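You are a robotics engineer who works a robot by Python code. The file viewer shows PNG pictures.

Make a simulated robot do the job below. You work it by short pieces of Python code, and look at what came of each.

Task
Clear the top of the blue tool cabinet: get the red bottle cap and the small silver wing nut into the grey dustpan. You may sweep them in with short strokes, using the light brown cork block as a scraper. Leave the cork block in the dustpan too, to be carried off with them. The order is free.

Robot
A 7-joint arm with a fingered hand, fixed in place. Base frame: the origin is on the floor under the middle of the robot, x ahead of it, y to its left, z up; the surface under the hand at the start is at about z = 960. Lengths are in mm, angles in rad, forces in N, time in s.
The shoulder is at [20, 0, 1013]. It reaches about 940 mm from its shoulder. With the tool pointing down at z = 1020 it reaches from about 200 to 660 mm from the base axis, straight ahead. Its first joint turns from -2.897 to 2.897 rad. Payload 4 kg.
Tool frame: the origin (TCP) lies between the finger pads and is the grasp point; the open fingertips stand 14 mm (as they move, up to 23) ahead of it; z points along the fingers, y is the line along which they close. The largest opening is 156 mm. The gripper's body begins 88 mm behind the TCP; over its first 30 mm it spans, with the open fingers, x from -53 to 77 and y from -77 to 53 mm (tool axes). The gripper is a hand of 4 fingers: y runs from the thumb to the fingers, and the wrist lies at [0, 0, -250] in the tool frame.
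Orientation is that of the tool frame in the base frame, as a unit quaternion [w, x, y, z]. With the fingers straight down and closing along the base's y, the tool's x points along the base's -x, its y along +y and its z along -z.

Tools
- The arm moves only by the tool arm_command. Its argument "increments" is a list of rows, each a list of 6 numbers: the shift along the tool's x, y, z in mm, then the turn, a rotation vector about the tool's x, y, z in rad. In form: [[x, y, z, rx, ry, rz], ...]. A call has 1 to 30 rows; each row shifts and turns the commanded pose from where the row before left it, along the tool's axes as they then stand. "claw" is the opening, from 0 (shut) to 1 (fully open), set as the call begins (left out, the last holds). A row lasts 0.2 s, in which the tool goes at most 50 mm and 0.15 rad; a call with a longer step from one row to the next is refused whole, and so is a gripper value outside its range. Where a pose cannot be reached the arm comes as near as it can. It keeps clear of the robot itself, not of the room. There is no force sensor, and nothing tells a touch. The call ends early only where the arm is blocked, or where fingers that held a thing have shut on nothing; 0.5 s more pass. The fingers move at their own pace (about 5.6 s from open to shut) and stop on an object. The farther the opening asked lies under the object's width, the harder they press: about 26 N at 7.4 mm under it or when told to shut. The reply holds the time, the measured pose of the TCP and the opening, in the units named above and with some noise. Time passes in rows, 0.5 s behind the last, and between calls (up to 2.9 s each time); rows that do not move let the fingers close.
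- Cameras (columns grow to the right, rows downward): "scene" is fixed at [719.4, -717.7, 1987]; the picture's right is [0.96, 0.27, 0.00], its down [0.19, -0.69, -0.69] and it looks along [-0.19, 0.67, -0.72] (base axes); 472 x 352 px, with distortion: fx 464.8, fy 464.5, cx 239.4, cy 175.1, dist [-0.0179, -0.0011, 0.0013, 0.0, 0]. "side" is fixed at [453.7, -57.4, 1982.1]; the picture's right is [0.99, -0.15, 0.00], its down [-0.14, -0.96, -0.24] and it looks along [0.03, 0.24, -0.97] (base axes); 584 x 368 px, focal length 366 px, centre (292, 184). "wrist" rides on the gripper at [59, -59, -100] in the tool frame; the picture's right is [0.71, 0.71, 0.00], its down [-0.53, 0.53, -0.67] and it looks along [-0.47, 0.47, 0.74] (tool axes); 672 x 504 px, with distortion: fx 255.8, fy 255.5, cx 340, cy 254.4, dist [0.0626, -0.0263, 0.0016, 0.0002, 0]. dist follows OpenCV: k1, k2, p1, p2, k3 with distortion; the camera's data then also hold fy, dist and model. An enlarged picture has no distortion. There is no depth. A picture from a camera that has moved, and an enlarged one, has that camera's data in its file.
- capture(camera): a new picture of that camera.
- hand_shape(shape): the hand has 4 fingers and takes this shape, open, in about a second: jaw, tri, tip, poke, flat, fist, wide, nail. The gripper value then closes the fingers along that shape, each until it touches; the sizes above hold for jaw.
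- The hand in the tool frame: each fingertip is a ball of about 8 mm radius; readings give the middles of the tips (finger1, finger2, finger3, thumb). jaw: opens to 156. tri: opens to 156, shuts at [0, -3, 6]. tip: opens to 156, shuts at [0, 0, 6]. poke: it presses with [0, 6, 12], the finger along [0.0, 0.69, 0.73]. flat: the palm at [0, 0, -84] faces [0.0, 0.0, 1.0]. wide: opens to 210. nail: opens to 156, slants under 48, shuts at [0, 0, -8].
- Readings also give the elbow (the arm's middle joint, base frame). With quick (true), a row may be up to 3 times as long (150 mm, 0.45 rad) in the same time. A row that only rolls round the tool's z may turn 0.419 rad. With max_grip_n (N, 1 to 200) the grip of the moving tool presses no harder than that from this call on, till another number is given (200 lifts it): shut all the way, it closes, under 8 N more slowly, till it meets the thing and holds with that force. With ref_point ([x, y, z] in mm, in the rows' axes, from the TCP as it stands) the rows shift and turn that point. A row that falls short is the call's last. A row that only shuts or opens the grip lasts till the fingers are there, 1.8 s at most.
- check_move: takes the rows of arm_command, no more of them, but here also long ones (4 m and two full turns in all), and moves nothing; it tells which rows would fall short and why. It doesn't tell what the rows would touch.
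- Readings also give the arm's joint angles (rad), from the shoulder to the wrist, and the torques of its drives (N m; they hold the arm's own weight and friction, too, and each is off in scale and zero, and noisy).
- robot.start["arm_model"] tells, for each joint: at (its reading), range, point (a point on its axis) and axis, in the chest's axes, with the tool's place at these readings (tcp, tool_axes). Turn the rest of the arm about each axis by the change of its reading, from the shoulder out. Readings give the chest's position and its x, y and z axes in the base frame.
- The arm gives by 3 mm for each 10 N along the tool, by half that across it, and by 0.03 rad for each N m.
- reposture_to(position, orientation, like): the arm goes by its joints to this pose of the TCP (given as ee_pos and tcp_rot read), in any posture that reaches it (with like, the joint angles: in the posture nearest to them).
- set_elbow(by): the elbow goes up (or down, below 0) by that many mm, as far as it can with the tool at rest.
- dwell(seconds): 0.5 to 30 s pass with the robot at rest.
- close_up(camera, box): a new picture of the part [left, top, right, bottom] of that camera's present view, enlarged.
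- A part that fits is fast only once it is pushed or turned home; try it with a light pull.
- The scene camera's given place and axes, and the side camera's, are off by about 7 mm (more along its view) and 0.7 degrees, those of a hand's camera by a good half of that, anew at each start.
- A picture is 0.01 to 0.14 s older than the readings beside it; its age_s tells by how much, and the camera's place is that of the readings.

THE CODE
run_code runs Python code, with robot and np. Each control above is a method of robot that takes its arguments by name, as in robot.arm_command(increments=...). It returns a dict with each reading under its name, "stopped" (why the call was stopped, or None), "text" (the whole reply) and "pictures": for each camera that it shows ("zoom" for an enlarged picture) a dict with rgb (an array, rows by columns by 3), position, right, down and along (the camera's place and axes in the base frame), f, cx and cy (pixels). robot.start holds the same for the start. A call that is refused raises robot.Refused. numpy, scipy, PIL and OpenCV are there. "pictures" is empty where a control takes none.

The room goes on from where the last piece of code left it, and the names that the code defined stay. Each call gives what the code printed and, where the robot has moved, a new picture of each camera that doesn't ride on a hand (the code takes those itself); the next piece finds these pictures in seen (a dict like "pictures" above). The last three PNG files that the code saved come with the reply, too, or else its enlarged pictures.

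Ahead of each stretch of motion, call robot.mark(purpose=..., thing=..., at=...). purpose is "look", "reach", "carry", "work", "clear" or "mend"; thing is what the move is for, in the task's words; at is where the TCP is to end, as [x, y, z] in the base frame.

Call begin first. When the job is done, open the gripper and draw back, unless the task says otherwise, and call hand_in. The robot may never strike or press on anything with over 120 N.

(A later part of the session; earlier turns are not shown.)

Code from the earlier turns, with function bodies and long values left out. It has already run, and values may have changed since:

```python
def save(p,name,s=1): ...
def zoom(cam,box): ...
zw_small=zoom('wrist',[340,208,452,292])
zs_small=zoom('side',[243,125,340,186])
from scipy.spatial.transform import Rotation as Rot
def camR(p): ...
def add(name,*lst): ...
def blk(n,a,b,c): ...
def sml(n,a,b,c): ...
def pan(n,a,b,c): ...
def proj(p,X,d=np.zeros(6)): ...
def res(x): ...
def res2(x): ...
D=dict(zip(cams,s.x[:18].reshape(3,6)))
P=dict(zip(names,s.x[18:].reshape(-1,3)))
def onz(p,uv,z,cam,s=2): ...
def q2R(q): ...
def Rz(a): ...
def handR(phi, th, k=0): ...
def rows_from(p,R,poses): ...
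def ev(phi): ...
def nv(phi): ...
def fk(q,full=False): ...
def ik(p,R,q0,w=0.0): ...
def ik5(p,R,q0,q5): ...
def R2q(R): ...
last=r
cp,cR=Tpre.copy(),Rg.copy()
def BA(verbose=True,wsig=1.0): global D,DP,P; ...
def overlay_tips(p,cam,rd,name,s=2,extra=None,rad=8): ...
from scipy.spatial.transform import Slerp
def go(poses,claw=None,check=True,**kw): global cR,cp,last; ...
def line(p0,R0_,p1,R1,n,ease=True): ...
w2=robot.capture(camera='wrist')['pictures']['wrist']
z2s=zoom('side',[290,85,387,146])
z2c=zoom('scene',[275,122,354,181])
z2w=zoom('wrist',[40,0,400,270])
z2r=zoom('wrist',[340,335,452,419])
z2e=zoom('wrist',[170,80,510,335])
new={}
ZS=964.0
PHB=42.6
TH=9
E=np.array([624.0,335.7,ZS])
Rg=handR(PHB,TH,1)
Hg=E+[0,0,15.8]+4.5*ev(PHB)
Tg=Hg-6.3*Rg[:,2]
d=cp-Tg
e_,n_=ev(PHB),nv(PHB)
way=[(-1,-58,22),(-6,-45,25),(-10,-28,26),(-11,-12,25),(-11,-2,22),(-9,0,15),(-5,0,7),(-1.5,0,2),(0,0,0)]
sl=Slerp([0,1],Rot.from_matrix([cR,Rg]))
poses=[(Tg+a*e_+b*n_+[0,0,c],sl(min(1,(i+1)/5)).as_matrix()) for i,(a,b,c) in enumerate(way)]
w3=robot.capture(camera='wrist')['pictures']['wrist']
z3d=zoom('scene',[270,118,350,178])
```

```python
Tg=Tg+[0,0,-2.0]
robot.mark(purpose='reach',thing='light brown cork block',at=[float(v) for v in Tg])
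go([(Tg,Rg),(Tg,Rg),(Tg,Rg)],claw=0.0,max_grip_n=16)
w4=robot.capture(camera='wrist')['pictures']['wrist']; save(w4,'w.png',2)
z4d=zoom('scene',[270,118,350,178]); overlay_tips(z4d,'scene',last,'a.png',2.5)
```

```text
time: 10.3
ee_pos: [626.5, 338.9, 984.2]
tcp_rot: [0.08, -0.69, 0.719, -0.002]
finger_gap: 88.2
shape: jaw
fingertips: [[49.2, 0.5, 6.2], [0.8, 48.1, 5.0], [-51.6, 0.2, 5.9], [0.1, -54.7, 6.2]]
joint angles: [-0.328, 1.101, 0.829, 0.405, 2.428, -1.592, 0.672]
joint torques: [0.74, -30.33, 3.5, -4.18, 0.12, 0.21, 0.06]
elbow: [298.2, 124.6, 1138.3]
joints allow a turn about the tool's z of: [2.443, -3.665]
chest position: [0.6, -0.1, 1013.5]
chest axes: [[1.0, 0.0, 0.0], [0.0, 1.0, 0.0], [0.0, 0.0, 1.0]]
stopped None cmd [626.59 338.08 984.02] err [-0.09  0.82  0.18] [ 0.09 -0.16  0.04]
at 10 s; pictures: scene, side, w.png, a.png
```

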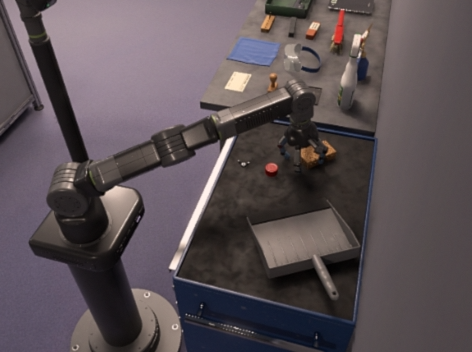

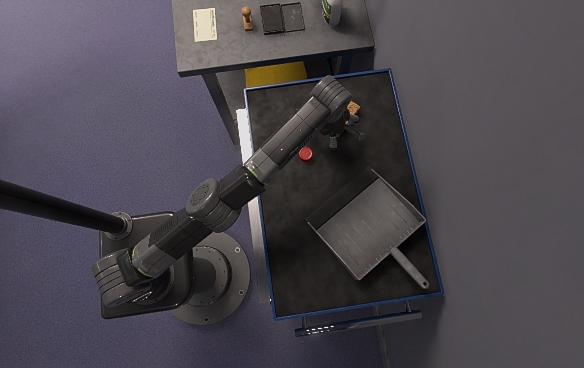

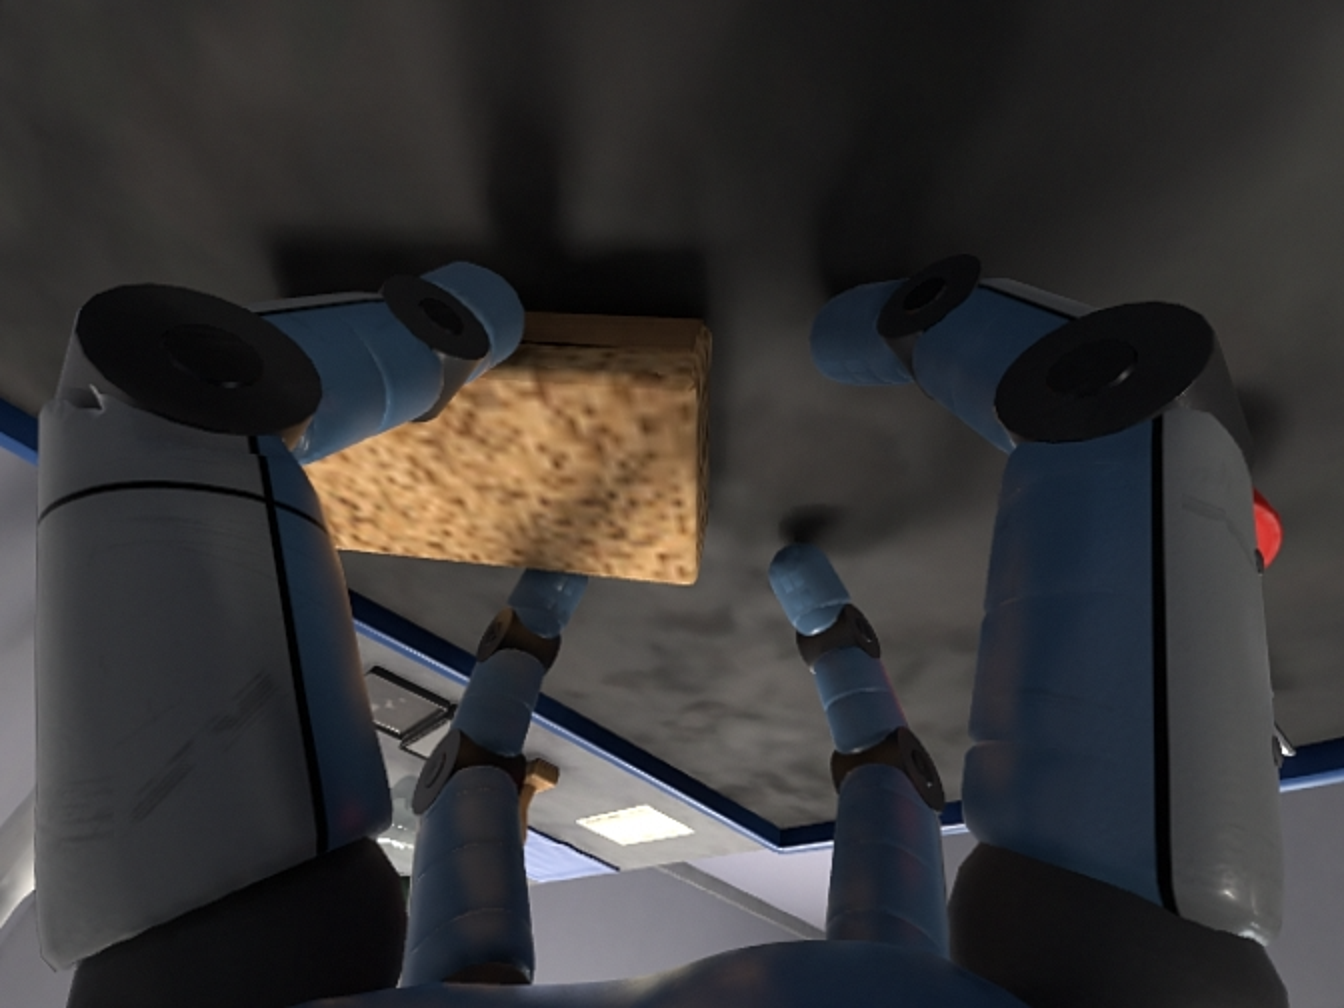

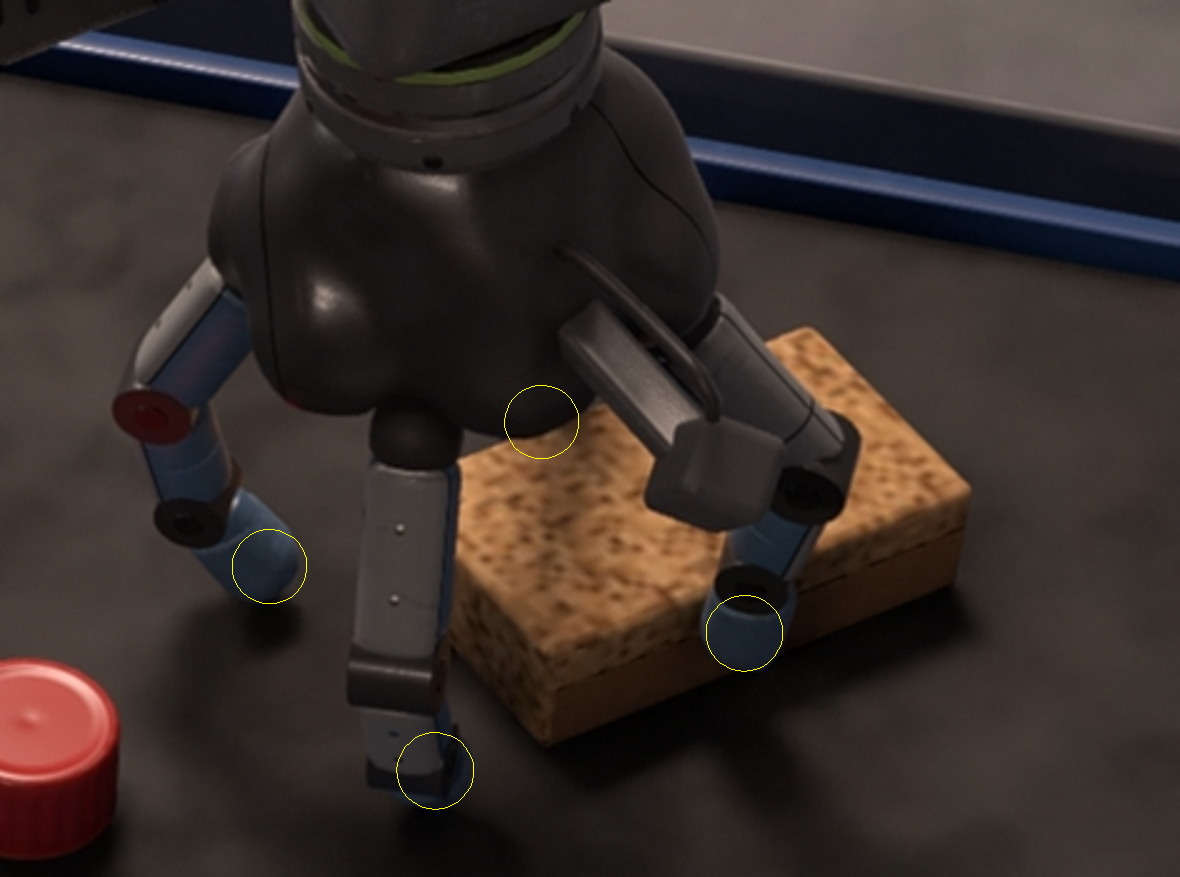

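```python
z4w=zoom('wrist',[150,130,390,310]); save(z4w,'a.png',2)
z4r=zoom('wrist',[335,370,447,454]); save(z4r,'b.png',2)
grasp=dict(T=Tg.copy(),R=Rg.copy(),rd=last)
for n in ['rimTop','rimBot']: print(n,2*proj(z4r,P[n],D['wrist']))
```

```text
rimTop [670.03 648.21]
rimBot [675.55 543.61]
at 10 s; pictures: a.png, b.png
```

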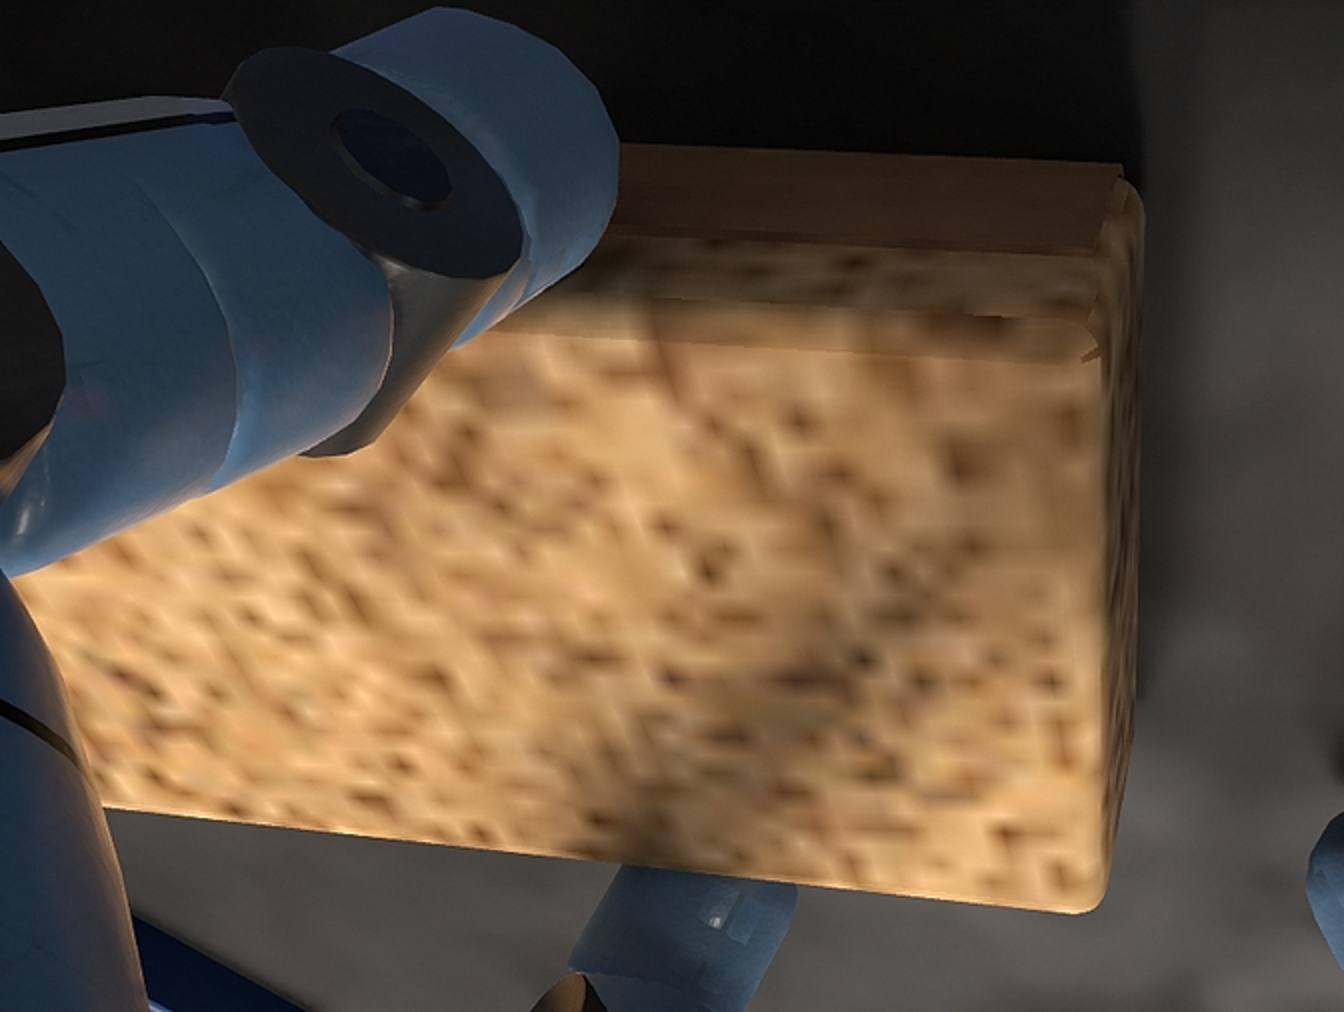

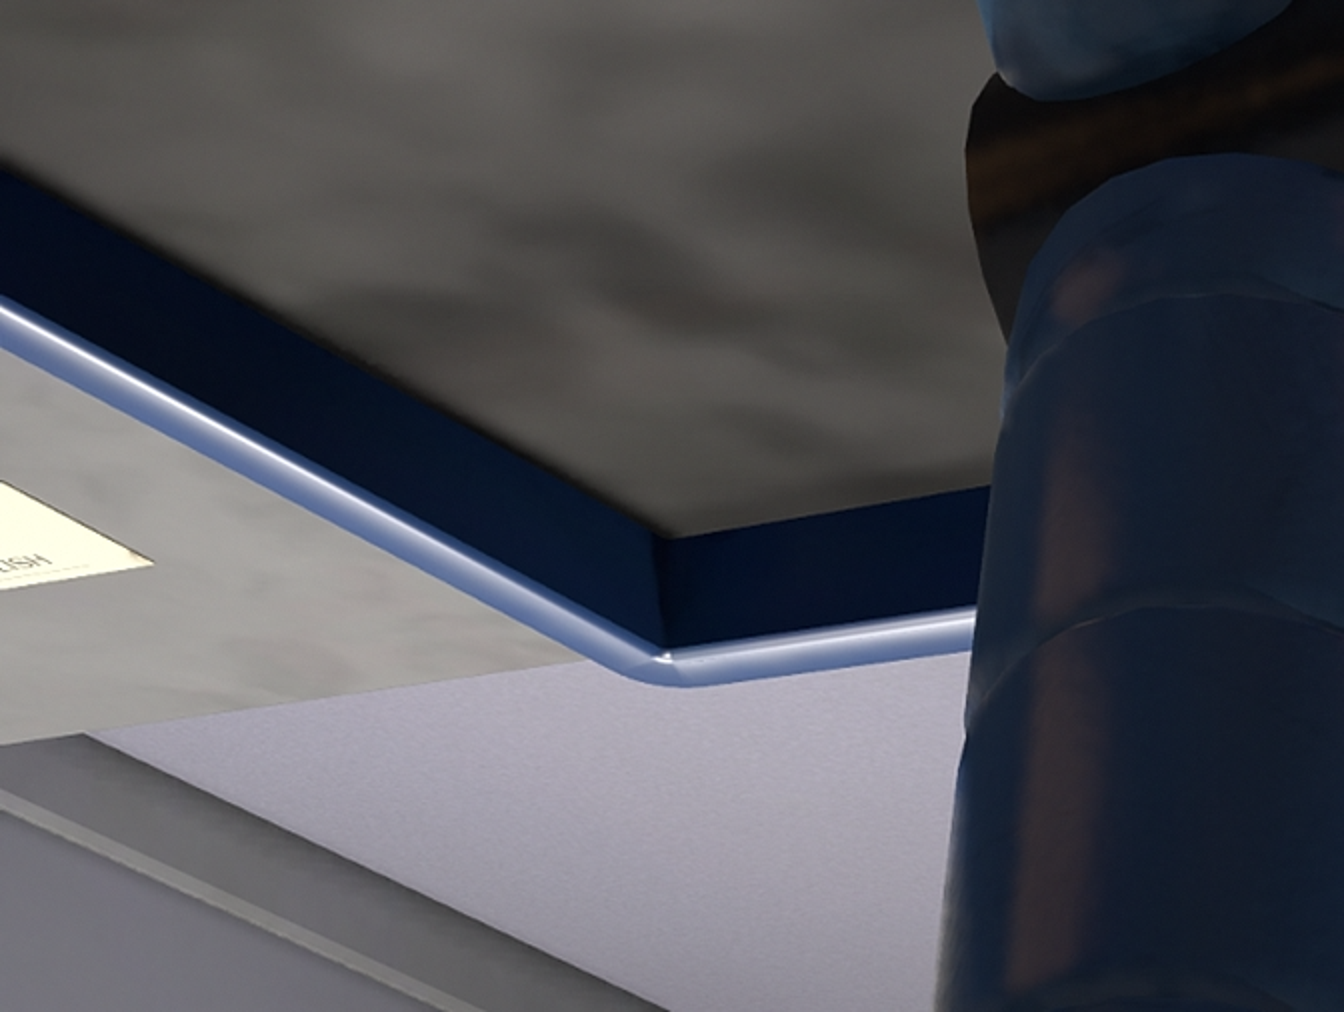

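```python
ZB=965.0   # top of the cabinet in the cameras' frame
b1,b2=onz(z4w,(622,143),ZB,'wrist'),onz(z4w,(1121,163),ZB,'wrist')
a1,a2=onz(z4w,(105,806),ZB+27.3,'wrist'),onz(z4w,(1075,913),ZB+27.3,'wrist')
e1,e2=onz(z4w,(1145,230),ZB+1,'wrist'),onz(z4w,(1137,700),ZB+1,'wrist')
Hc=Tg+6.3*Rg[:,2]
for nme,X in dict(b1=b1,b2=b2,a1=a1,a2=a2,e1=e1,e2=e2).items(): print(nme,X,(X-Hc)@e_,(X-Hc)@n_)
print(np.degrees(np.arctan2(*(b1-b2)[[1,0]])),np.degrees(np.arctan2(*(a1-a2)[[1,0]])))
for nme,uv,z in [('B',(548,659),ZB+27.2),('C',(971,488),ZB+27.2),('D',(807,324),ZB+27.2),('Bb',(547,746),ZB),('Cb',(956,586),ZB)]:
    X=onz(z4d,uv,z,'scene',2.5); print(nme,X,(X-Hc)@e_,(X-Hc)@n_)
for t in last['fingertips']:
    X=Tg+Rg@np.array(t); print((X-Hc)@e_,(X-Hc)@n_,X[2]-ZB)
print('rim',onz(zs_small,(102,10),ZB,'side'),onz(zs_small,(178,600),ZB,'side'),onz(zs_small,(66,10),ZB+10,'side'),onz(zs_small,(137,595),ZB+10,'side'),onz(zw_small,(1157,2),ZB+10,'wrist'),onz(zw_small,(1342,215),ZB+10,'wrist'))
```

```text
b1 [676.92 340.13 965.  ] 37.453286309678944 32.553980342129854
b2 [646.33 310.89 965.  ] -4.853410398033575 33.377867802284754
a1 [678.13 424.87 992.3 ] 95.7028809289903 -28.9930591896872
a2 [604.82 354.93 992.3 ] -5.602260753973517 -27.14131870815334
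e1 [641.29 313.06 966.  ] -7.099264775667131 28.3645785696061
e2 [605.62 350.16 966.  ] -8.243972924522057 -23.087197578786096
43.71564626567843 43.647183772964986
B [643.49 309.85 992.2 ] -7.654049745239084 32.22200388121253
C [721.69 385.92 992.2 ] 101.40094911711503 29.15505564436169
D [680.09 428.98 992.2 ] 99.92959184719075 -30.69615270226314
Bb [645.75 311.9  965.  ] -4.594889605526325 32.24187463146035
Cb [722.7  384.13 965.  ] 100.93608728274809 31.15582857454101
-34.72617927618941 34.436100243784864 7.401160043310028
-34.35517973557073 -33.446150750123735 8.674878748857168
35.83524395333666 -36.6281312654632 18.880731107757583
38.1170578875166 38.74945160902281 18.938395392911048
rim [397.45 385.74 965.  ] [396.6  232.91 965.  ] [389.29 382.72 975.  ] [387.73 232.74 975.  ] [395.55 243.38 975.  ] [395.55 291.29 975.  ]
at 10 s; pictures: none, as the robot has not moved
```

```python
O0=Hc-7.2*e_+33.2*n_; O0[2]=ZB; PH0=43.7
def bpose(O,phi,rho=0,pit=0):
    # O: front bottom near corner of the block; rho: lean forward; pit: near end up
    Rd=Rot.from_rotvec(-nv(phi)*np.radians(pit)).as_matrix()@Rot.from_rotvec(ev(phi)*np.radians(rho)).as_matrix()@Rz(phi-PH0)
    return np.asarray(O,float)+Rd@(grasp['T']-O0),Rd@grasp['R']
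PHS=43.0; N0=P['nut'].copy(); N0[2]=ZB
def spose(b,h,rho,a=18,phi=PHS,pit=0): return bpose(N0+b*nv(PHS)-a*ev(phi)+[0,0,h],phi,rho,pit)
def tips(pose): return np.array([pose[0]+pose[1]@np.array(t) for t in last['fingertips']])
Oend=N0-23*nv(PHS)-18*ev(PHS)
ts=[0.015,0.05,0.12,0.23,0.37,0.52,0.67,0.80,0.90,0.965,0.995,1.0]
hs=[5,14,27,39,46,49,49,47,43,37,31,28]
poses=[]
for t,h in zip(ts,hs):
    poses.append(bpose(O0+(Oend-O0)*t+[0,18*np.sin(np.pi*t)**2,h],PH0+(PHS-PH0)*t,13*t))
for p_ in poses: print(p_[0],round(np.linalg.norm(p_[0]-250*p_[1][:,2]-[20.6,0,1013.5]),1),tips(p_)[0])
robot.mark(purpose='carry',thing='light brown cork block',at=[float(v) for v in poses[-1][0]])
go(poses)
w5=robot.capture(camera='wrist')['pictures']['wrist']; save(w5,'w.png',2)
z5w=zoom('wrist',[150,130,390,310]); save(z5w,'a.png',2)
z5d=zoom('scene',[205,120,295,188]); save(z5d,'b.png',2.5)
```

```text
[623.33 337.6  989.13] 689.9 [621.76 289.44 977.4 ]
[615.72 336.8  998.4 ] 686.8 [614.07 288.71 986.39]
[ 600.5   336.38 1011.92] 679.7 [598.67 288.43 999.38]
[ 576.6   338.   1024.72] 667.2 [ 574.49  290.29 1011.35]
[ 546.2   340.41 1032.73] 648.8 [ 543.7   293.03 1018.32]
[ 513.65  337.93 1036.78] 625.2 [ 510.72  290.92 1021.27]
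[ 481.13  328.06 1037.81] 597.0 [ 477.73  281.45 1021.21]
[ 452.95  316.35 1036.68] 570.4 [ 449.14  270.11 1019.15]
[ 431.29  308.3  1033.33] 549.3 [ 427.15  262.36 1015.1 ]
[ 417.22  304.48 1027.75] 534.6 [ 412.85  258.75 1009.07]
[ 410.73  303.2  1021.94] 526.4 [ 406.25  257.56 1003.05]
[ 409.64  303.02 1018.98] 524.1 [ 405.15  257.4  1000.05]
time: 13.3
ee_pos: [409.3, 303.0, 1018.7]
tcp_rot: [0.079, -0.675, 0.725, 0.109]
finger_gap: 64.0
shape: jaw
fingertips: [[10.3, 0.0, 6.7], [0.0, 9.5, 6.3], [-52.3, -0.3, 6.3], [-0.2, -56.3, 6.0]]
joint angles: [0.522, 0.791, 1.609, 1.648, 2.499, -1.314, 1.182]
joint torques: [0.58, -15.21, 9.17, -4.31, 0.29, 0.32, 0.02]
elbow: [241.0, -82.2, 1241.9]
joints allow a turn about the tool's z of: [1.92, -4.538]
chest position: [0.6, -0.1, 1013.5]
chest axes: [[1.0, 0.0, 0.0], [0.0, 1.0, 0.0], [0.0, 0.0, 1.0]]
stopped None cmd [ 409.64  303.02 1018.98] err [-0.34 -0.02 -0.28] [-0.13 -0.15  0.02]
at 14 s; pictures: scene, side, w.png, a.png, b.png
```

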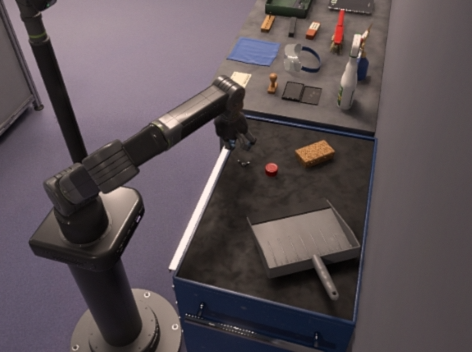

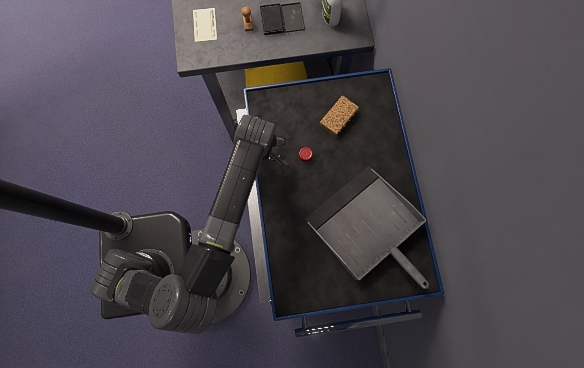

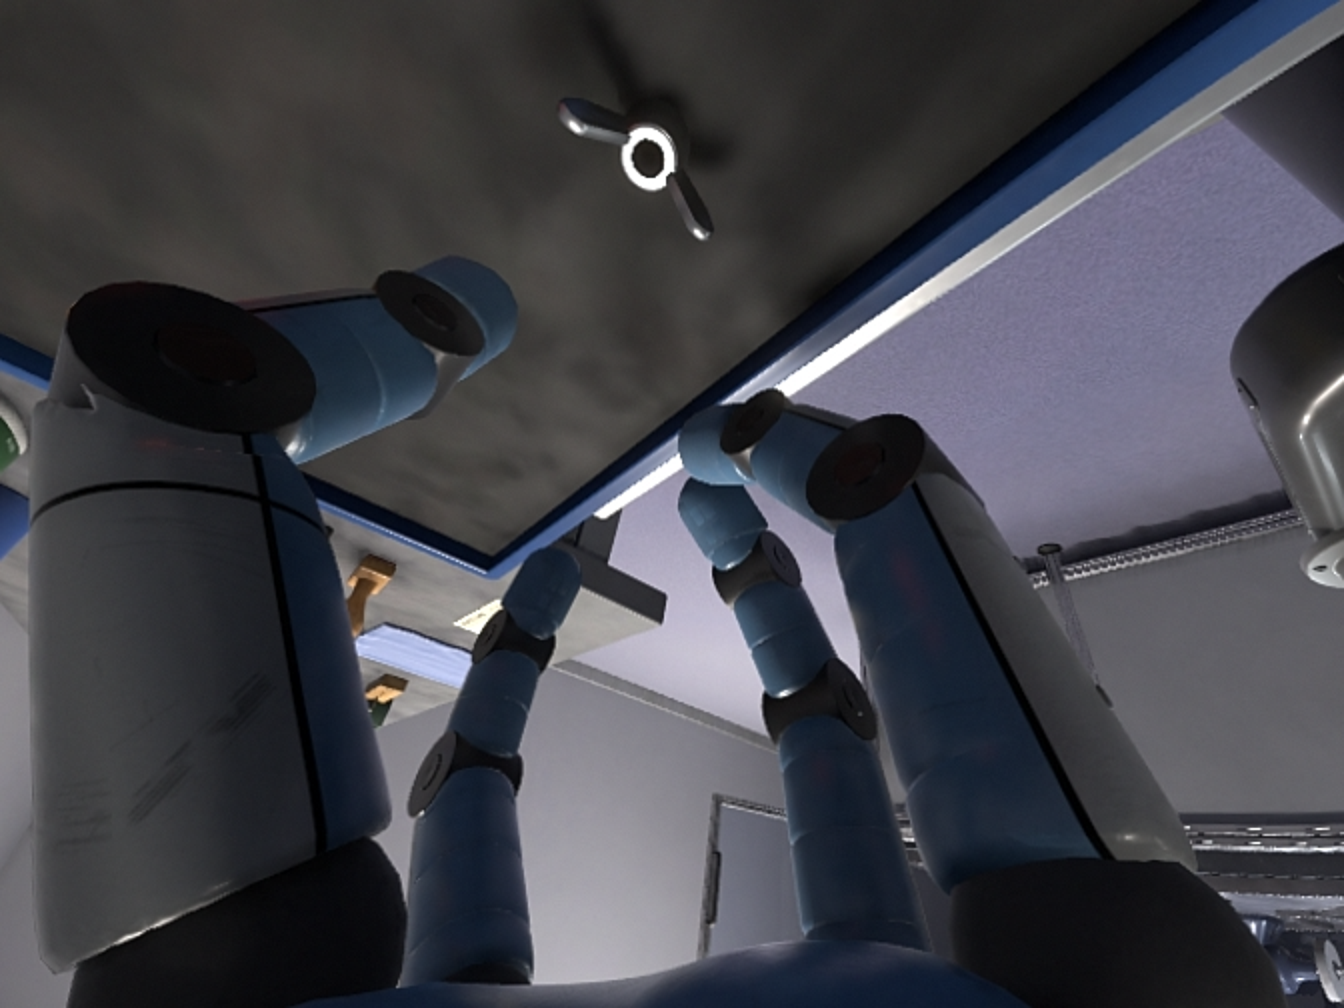

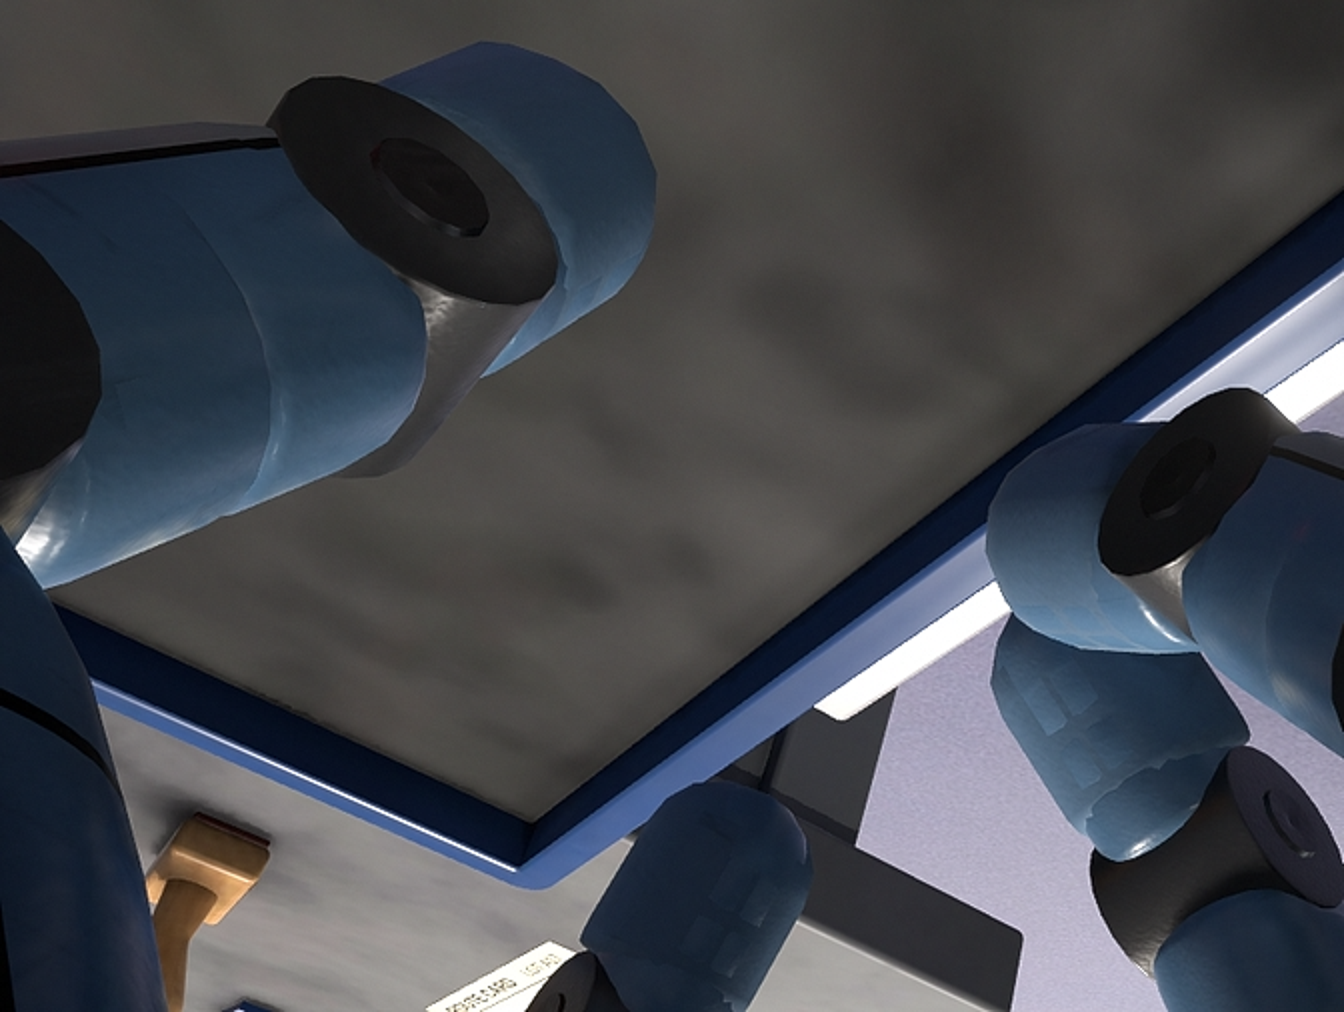

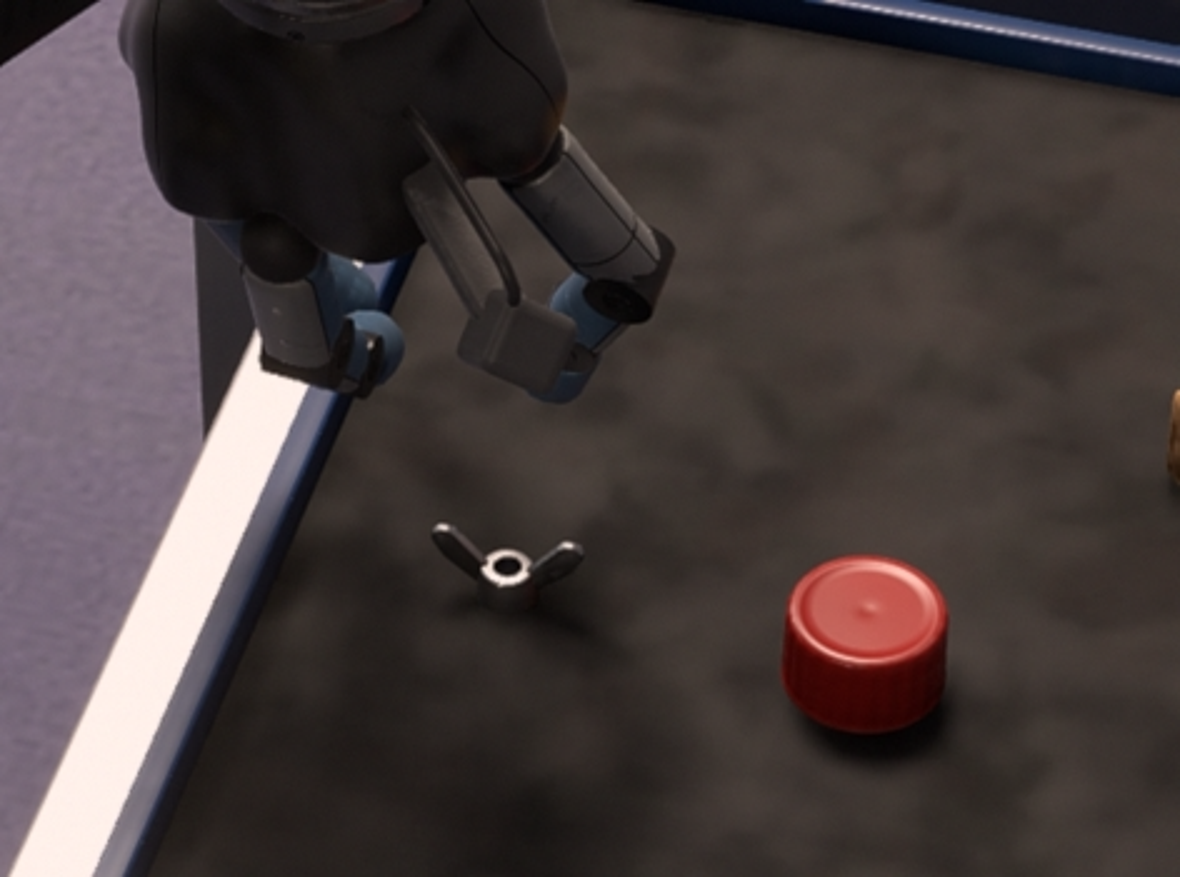

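```python
z5s=zoom('side',[290,85,387,146]); save(z5s,'a.png',2)
z5c=zoom('scene',[275,122,354,181]); save(z5c,'b.png',2)
z5n=zoom('wrist',[260,30,400,135]); save(z5n,'c.png',2)
for n in ['nut','w1','w2']: print(n,2*proj(z5n,P[n],D['wrist']))
for n in ['rimTop','rimBot']: print(n,2*proj(z5w,P[n],D['wrist']))
```

```text
nut [577.03 455.25]
w1 [834.13 785.89]
w2 [210.59 275.42]
rimTop [509.48 860.82]
rimBot [522.69 818.86]
at 16 s; pictures: a.png, b.png, c.png
```

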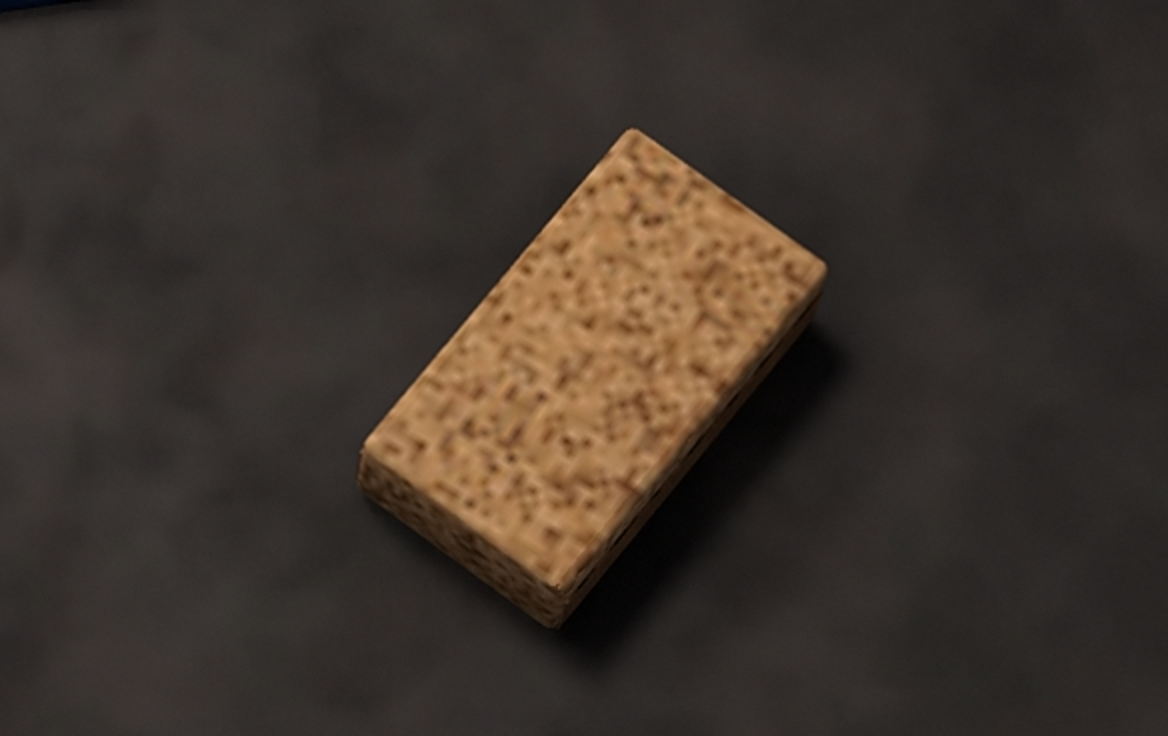

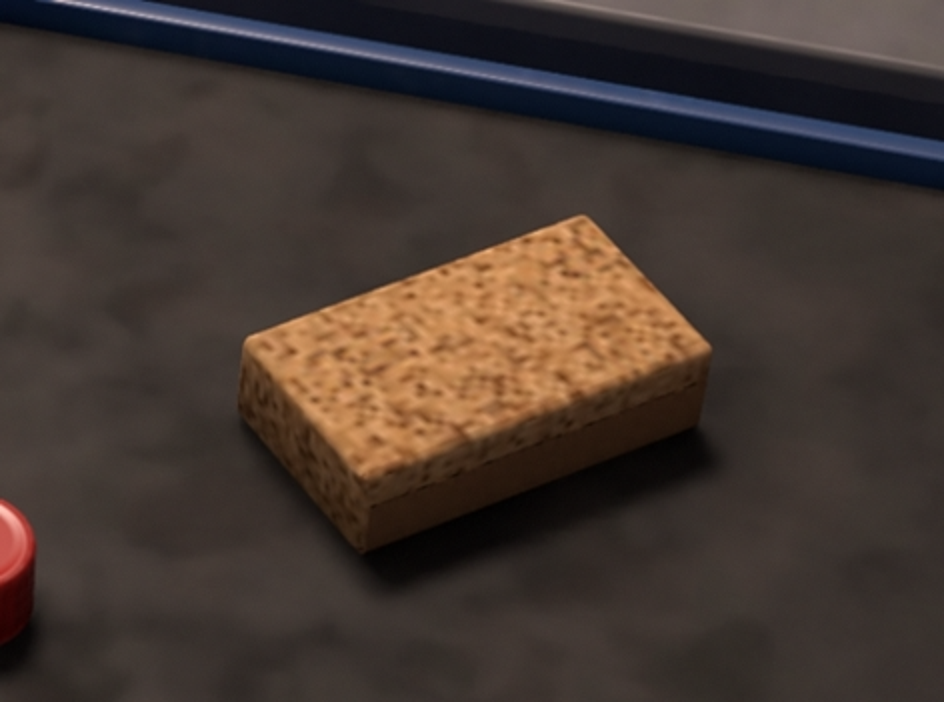

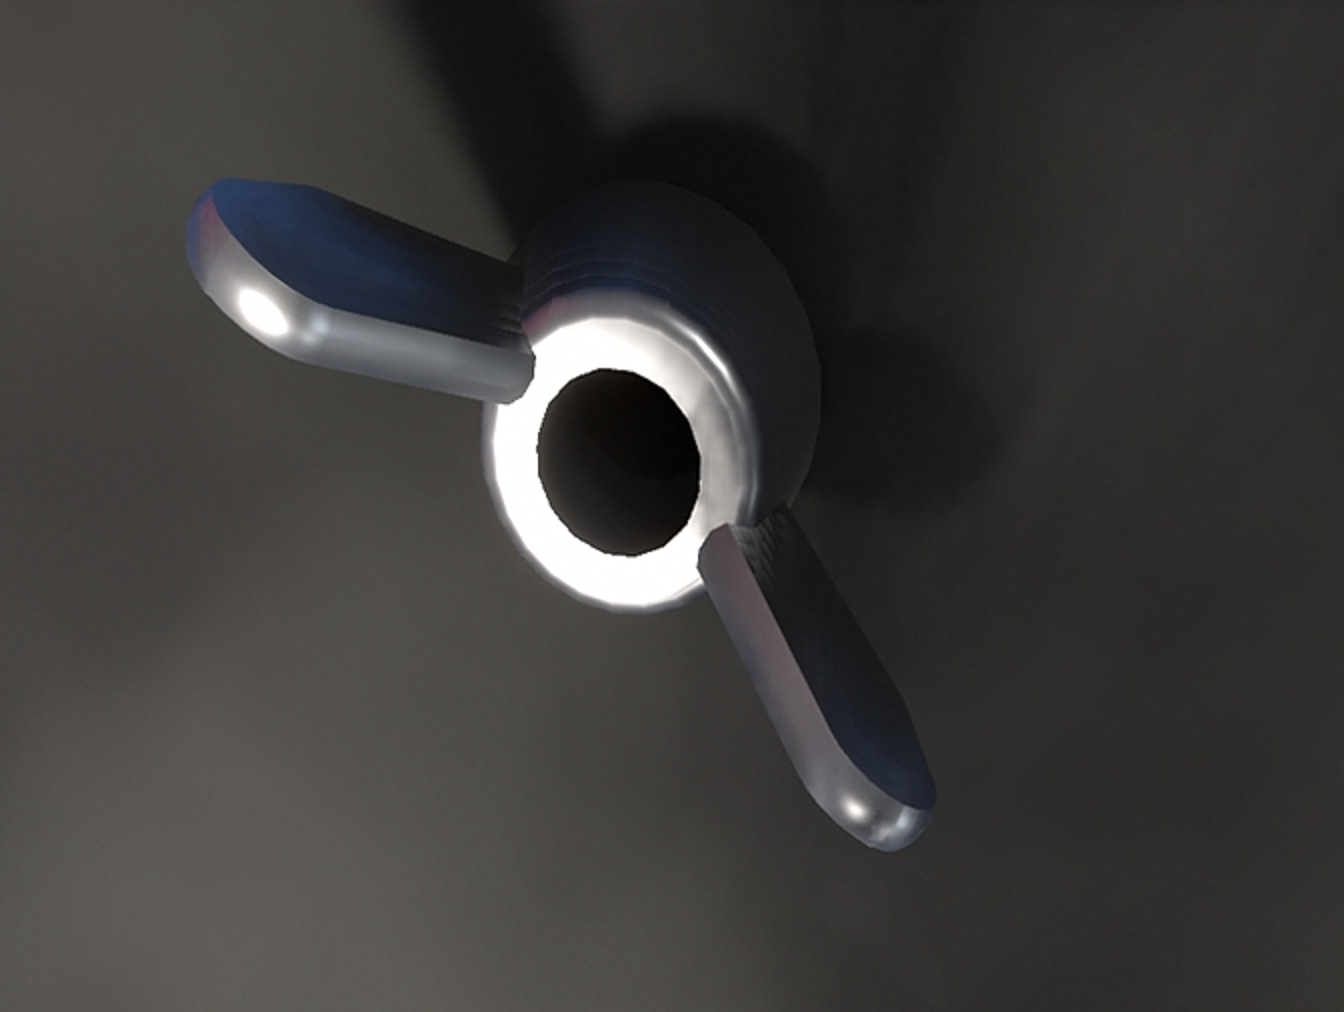

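```python
add('nut',('wrist',z5n,2,(619,462))); add('w1',('wrist',z5n,2,(875,820))); add('w2',('wrist',z5n,2,(240,285)))
add('rimTop',('wrist',z5w,2,(520,864)),('wrist',z4r,2,(665,647)),('wrist',z2r,2,(660,586)))
add('rimBot',('wrist',z5w,2,(532,822)),('wrist',z4r,2,(669,539)),('wrist',z2r,2,(668,476)))
BA()
new={}
for n,a,b in [('A',(363,444),(245,339)),('B',(557,588),(366,480)),('C',(828,265),(713,346)),('D',(633,126),(583,212))]:
    pa,pb=onz(z5s,a,P[n][2],'side'),onz(z5c,b,P[n][2],'scene'); new[n]=(pa+pb)/2; print(n,pa,pb)
En=(new['A']+new['B'])/2; Fn=(new['C']+new['D'])/2; print(En,Fn,np.degrees(np.arctan2(*(Fn-En)[[1,0]])),np.linalg.norm(En[:2]-[20.6,0]))
```

```text
cost 28.161507723987 144
side [ 0.33  0.69 -0.22] [ 0.09 -0.02  0.24]
scene [ 0.66  1.75 -3.39] [ 0.13 -0.17 -0.04]
wrist [-0.39  2.01  4.44] [0.31 0.08 0.04]
(np.float64(348.0), np.float64(-18.0), np.float64(1326.0)) [-0.11  0.32 -0.32] [ 0.01 -0.05  0.08]
(np.float64(466.0), np.float64(215.0), np.float64(1097.0)) [-0.61 -0.22  0.13] [ 0.04 -0.06 -0.  ]
(np.float64(593.0), np.float64(275.0), np.float64(1182.0)) [ 0.39 -0.07  0.37] [ 0.06  0.07 -0.04]
(np.float64(632.0), np.float64(313.0), np.float64(1102.0)) [ 0.1   0.21 -0.11] [-0.05  0.02 -0.  ]
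(np.float64(671.0), np.float64(265.0), np.float64(1082.0)) [ 0.2  -0.09  0.02] [ 0.02  0.04 -0.03]
A [568.02 408.32 991.53] [1.14 1.38 2.58] [0.5, 0.7, 1.6, 0.7]
B [609.21 364.87 991.74] [1.19 1.3  2.58] [1.2, 0.3, 0.8, 1.1]
C [687.33 439.81 992.29] [1.48 1.63 2.59] [0.7, 0.6, 1.4]
D [645.59 483.53 991.99] [1.37 1.67 2.58] [1.0, 0.7, 1.4, 0.6]
Bb [611.26 365.39 964.75] [1.2  1.3  2.59] [0.1, 1.2, 0.9, 2.0]
Ab [568.32 409.41 964.66] [1.15 1.38 2.59] [0.9, 0.7, 0.6, 2.3]
Cb [688.32 439.26 965.02] [1.49 1.65 2.61] [0.7, 1.2, 1.1]
cap [542.65 268.11 986.02] [0.95 0.93 2.4 ] [1.2, 1.0, 1.3, 1.6]
nut [452.79 273.1  972.2 ] [0.81 0.87 2.41] [0.5, 0.3, 1.1, 1.0, 1.3]
w1 [436.54 272.08 981.28] [0.87 1.22 2.76] [1.0, 1.4, 0.4, 8.1]
w2 [468.55 274.32 981.54] [0.88 0.95 2.49] [1.2, 0.6, 0.8, 1.5, 4.8]
lipF [717.63 210.24 964.28] [1.41 1.28 2.52] [0.6, 0.2, 0.6]
lipN [511.58  85.52 964.11] [0.96 0.98 2.51] [0.3, 0.3]
wtF [724.07 199.53 967.56] [1.44 1.29 2.55] [0.3, 0.2, 0.3]
wtN [517.34  74.97 967.54] [0.97 0.99 2.54] [0.5, 0.1, 0.3]
rib0 [592.32  11.14 968.06] [1.16 1.14 2.55] [0.4, 0.2, 0.1]
rib1 [617.7   26.56 968.1 ] [1.2  1.16 2.55] [0.1, 0.0, 0.1]
rib2 [643.3   41.82 968.18] [1.25 1.19 2.55] [0.3, 0.3, 0.2]
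rib3 [669.03  57.29 968.19] [1.31 1.22 2.55] [0.2, 0.0, 0.2]
rib4 [694.58  72.63 968.12] [1.37 1.25 2.56] [0.2, 0.2, 0.2]
rib5 [720.25  88.13 968.08] [1.44 1.29 2.56] [0.3, 0.1, 0.1]
rib6 [745.7  103.19 967.98] [1.51 1.33 2.56] [0.5, 0.2, 0.5]
crestF [736.88 172.94 971.39] [1.47 1.32 2.61] [0.4, 0.2, 0.4]
footF [739.43 169.89 969.03] [1.47 1.33 2.62] [0.2, 0.3, 0.3]
backF [ 826.96   26.74 1011.65] [1.74 1.57 2.6 ] [0.2, 0.2]
backN [ 621.49  -98.23 1011.77] [1.33 1.41 2.58] [0.4, 0.4]
backNb [621.17 -98.2  964.11] [1.36 1.42 2.54] [0.3, 0.2]
kinkF [ 802.44   69.53 1011.97] [1.65 1.45 2.56] [1.1, 0.8, 0.5]
hole [ 781.69 -130.74 1022.05] [1.73 1.7  2.7 ] [0.2, 0.1]
rimTop [396.66 500.21 973.24] [1.05 1.27 2.45] [0.6, 1.2, 0.2, 2.3, 0.8, 0.7, 1.2]
rimBot [397.81 498.77 964.27] [1.12 1.3  2.48] [0.4, 0.4, 0.3, 0.8, 0.9, 1.6]
A [598.42 356.16 991.53] [599.1  355.78 991.53]
B [638.14 312.43 991.74] [639.33 311.47 991.74]
C [718.55 385.08 992.29] [718.75 385.6  992.29]
D [678.33 429.02 991.99] [677.74 429.62 991.99]
[618.75 333.96 991.63] [698.34 407.33 992.14] 42.66979746076461 685.0621780910018
at 16 s; pictures: none, as the robot has not moved
```

```python
from scipy.interpolate import PchipInterpolator
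ZB=964.3; PHB=42.7; e_,n_=ev(PHB),nv(PHB)
Rg=handR(PHB,9,1); Hc=np.r_[En[:2],977.2]+6.0*e_+1.0*n_; Tg=Hc-6.3*Rg[:,2]
d=cp-Tg; print(Tg,d@e_,d@n_,d[2])
kn=[0,3,9,15,18,21,23]
K=np.array([[d@e_,d@n_,d[2]],[d@e_*0.9,d@n_*0.89,41],[d@e_*0.52,d@n_*0.46,46],[-28,-7,41],[-16,0,30],[-5,0,8],[0,0,0]])
f=PchipInterpolator(kn,K); sl=Slerp([0,1],Rot.from_matrix([cR,Rg]))
poses=[(Tg+f(i)[0]*e_+f(i)[1]*n_+[0,0,f(i)[2]],sl(min(1,i/14)).as_matrix()) for i in range(1,24)]
print([round(float(np.linalg.norm(p-250*R_[:,2]-[20.6,0,1013.5]))) for p,R_ in poses])
robot.mark(purpose='mend',thing='light brown cork block',at=[float(v) for v in Tg])
go(poses,claw=0.70)
w6=robot.capture(camera='wrist')['pictures']['wrist']; save(w6,'w.png',2)
z6d=zoom('scene',[270,118,350,178]); overlay_tips(z6d,'scene',last,'a.png',2.5)
```

```text
[623.11 336.62 983.42] -179.67268313257344 -120.06607592443318 35.55261779281773
[530, 536, 544, 553, 563, 576, 588, 601, 612, 624, 636, 648, 659, 668, 675, 679, 681, 683, 684, 685, 685, 686, 687]
time: 21.2
ee_pos: [624.5, 336.6, 983.6]
tcp_rot: [0.078, -0.692, 0.718, 0.0]
finger_gap: 106.9
shape: jaw
fingertips: [[61.9, 0.1, 5.9], [-0.5, 61.8, 6.8], [-61.7, -0.5, 5.7], [-0.6, -61.9, 5.7]]
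joint angles: [-0.251, 1.138, 1.159, 0.475, 2.135, -1.621, 0.733]
joint torques: [0.11, -29.31, 4.52, -3.09, -0.04, 0.16, 0.02]
elbow: [305.2, 109.6, 1135.2]
joints allow a turn about the tool's z of: [2.269, -3.665]
chest position: [0.6, -0.1, 1013.5]
chest axes: [[1.0, 0.0, 0.0], [0.0, 1.0, 0.0], [0.0, 0.0, 1.0]]
stopped None cmd [623.11 336.62 983.42] err [ 1.39 -0.02  0.18] [0.08 0.15 0.2 ]
at 21 s; pictures: scene, side, w.png, a.png
```

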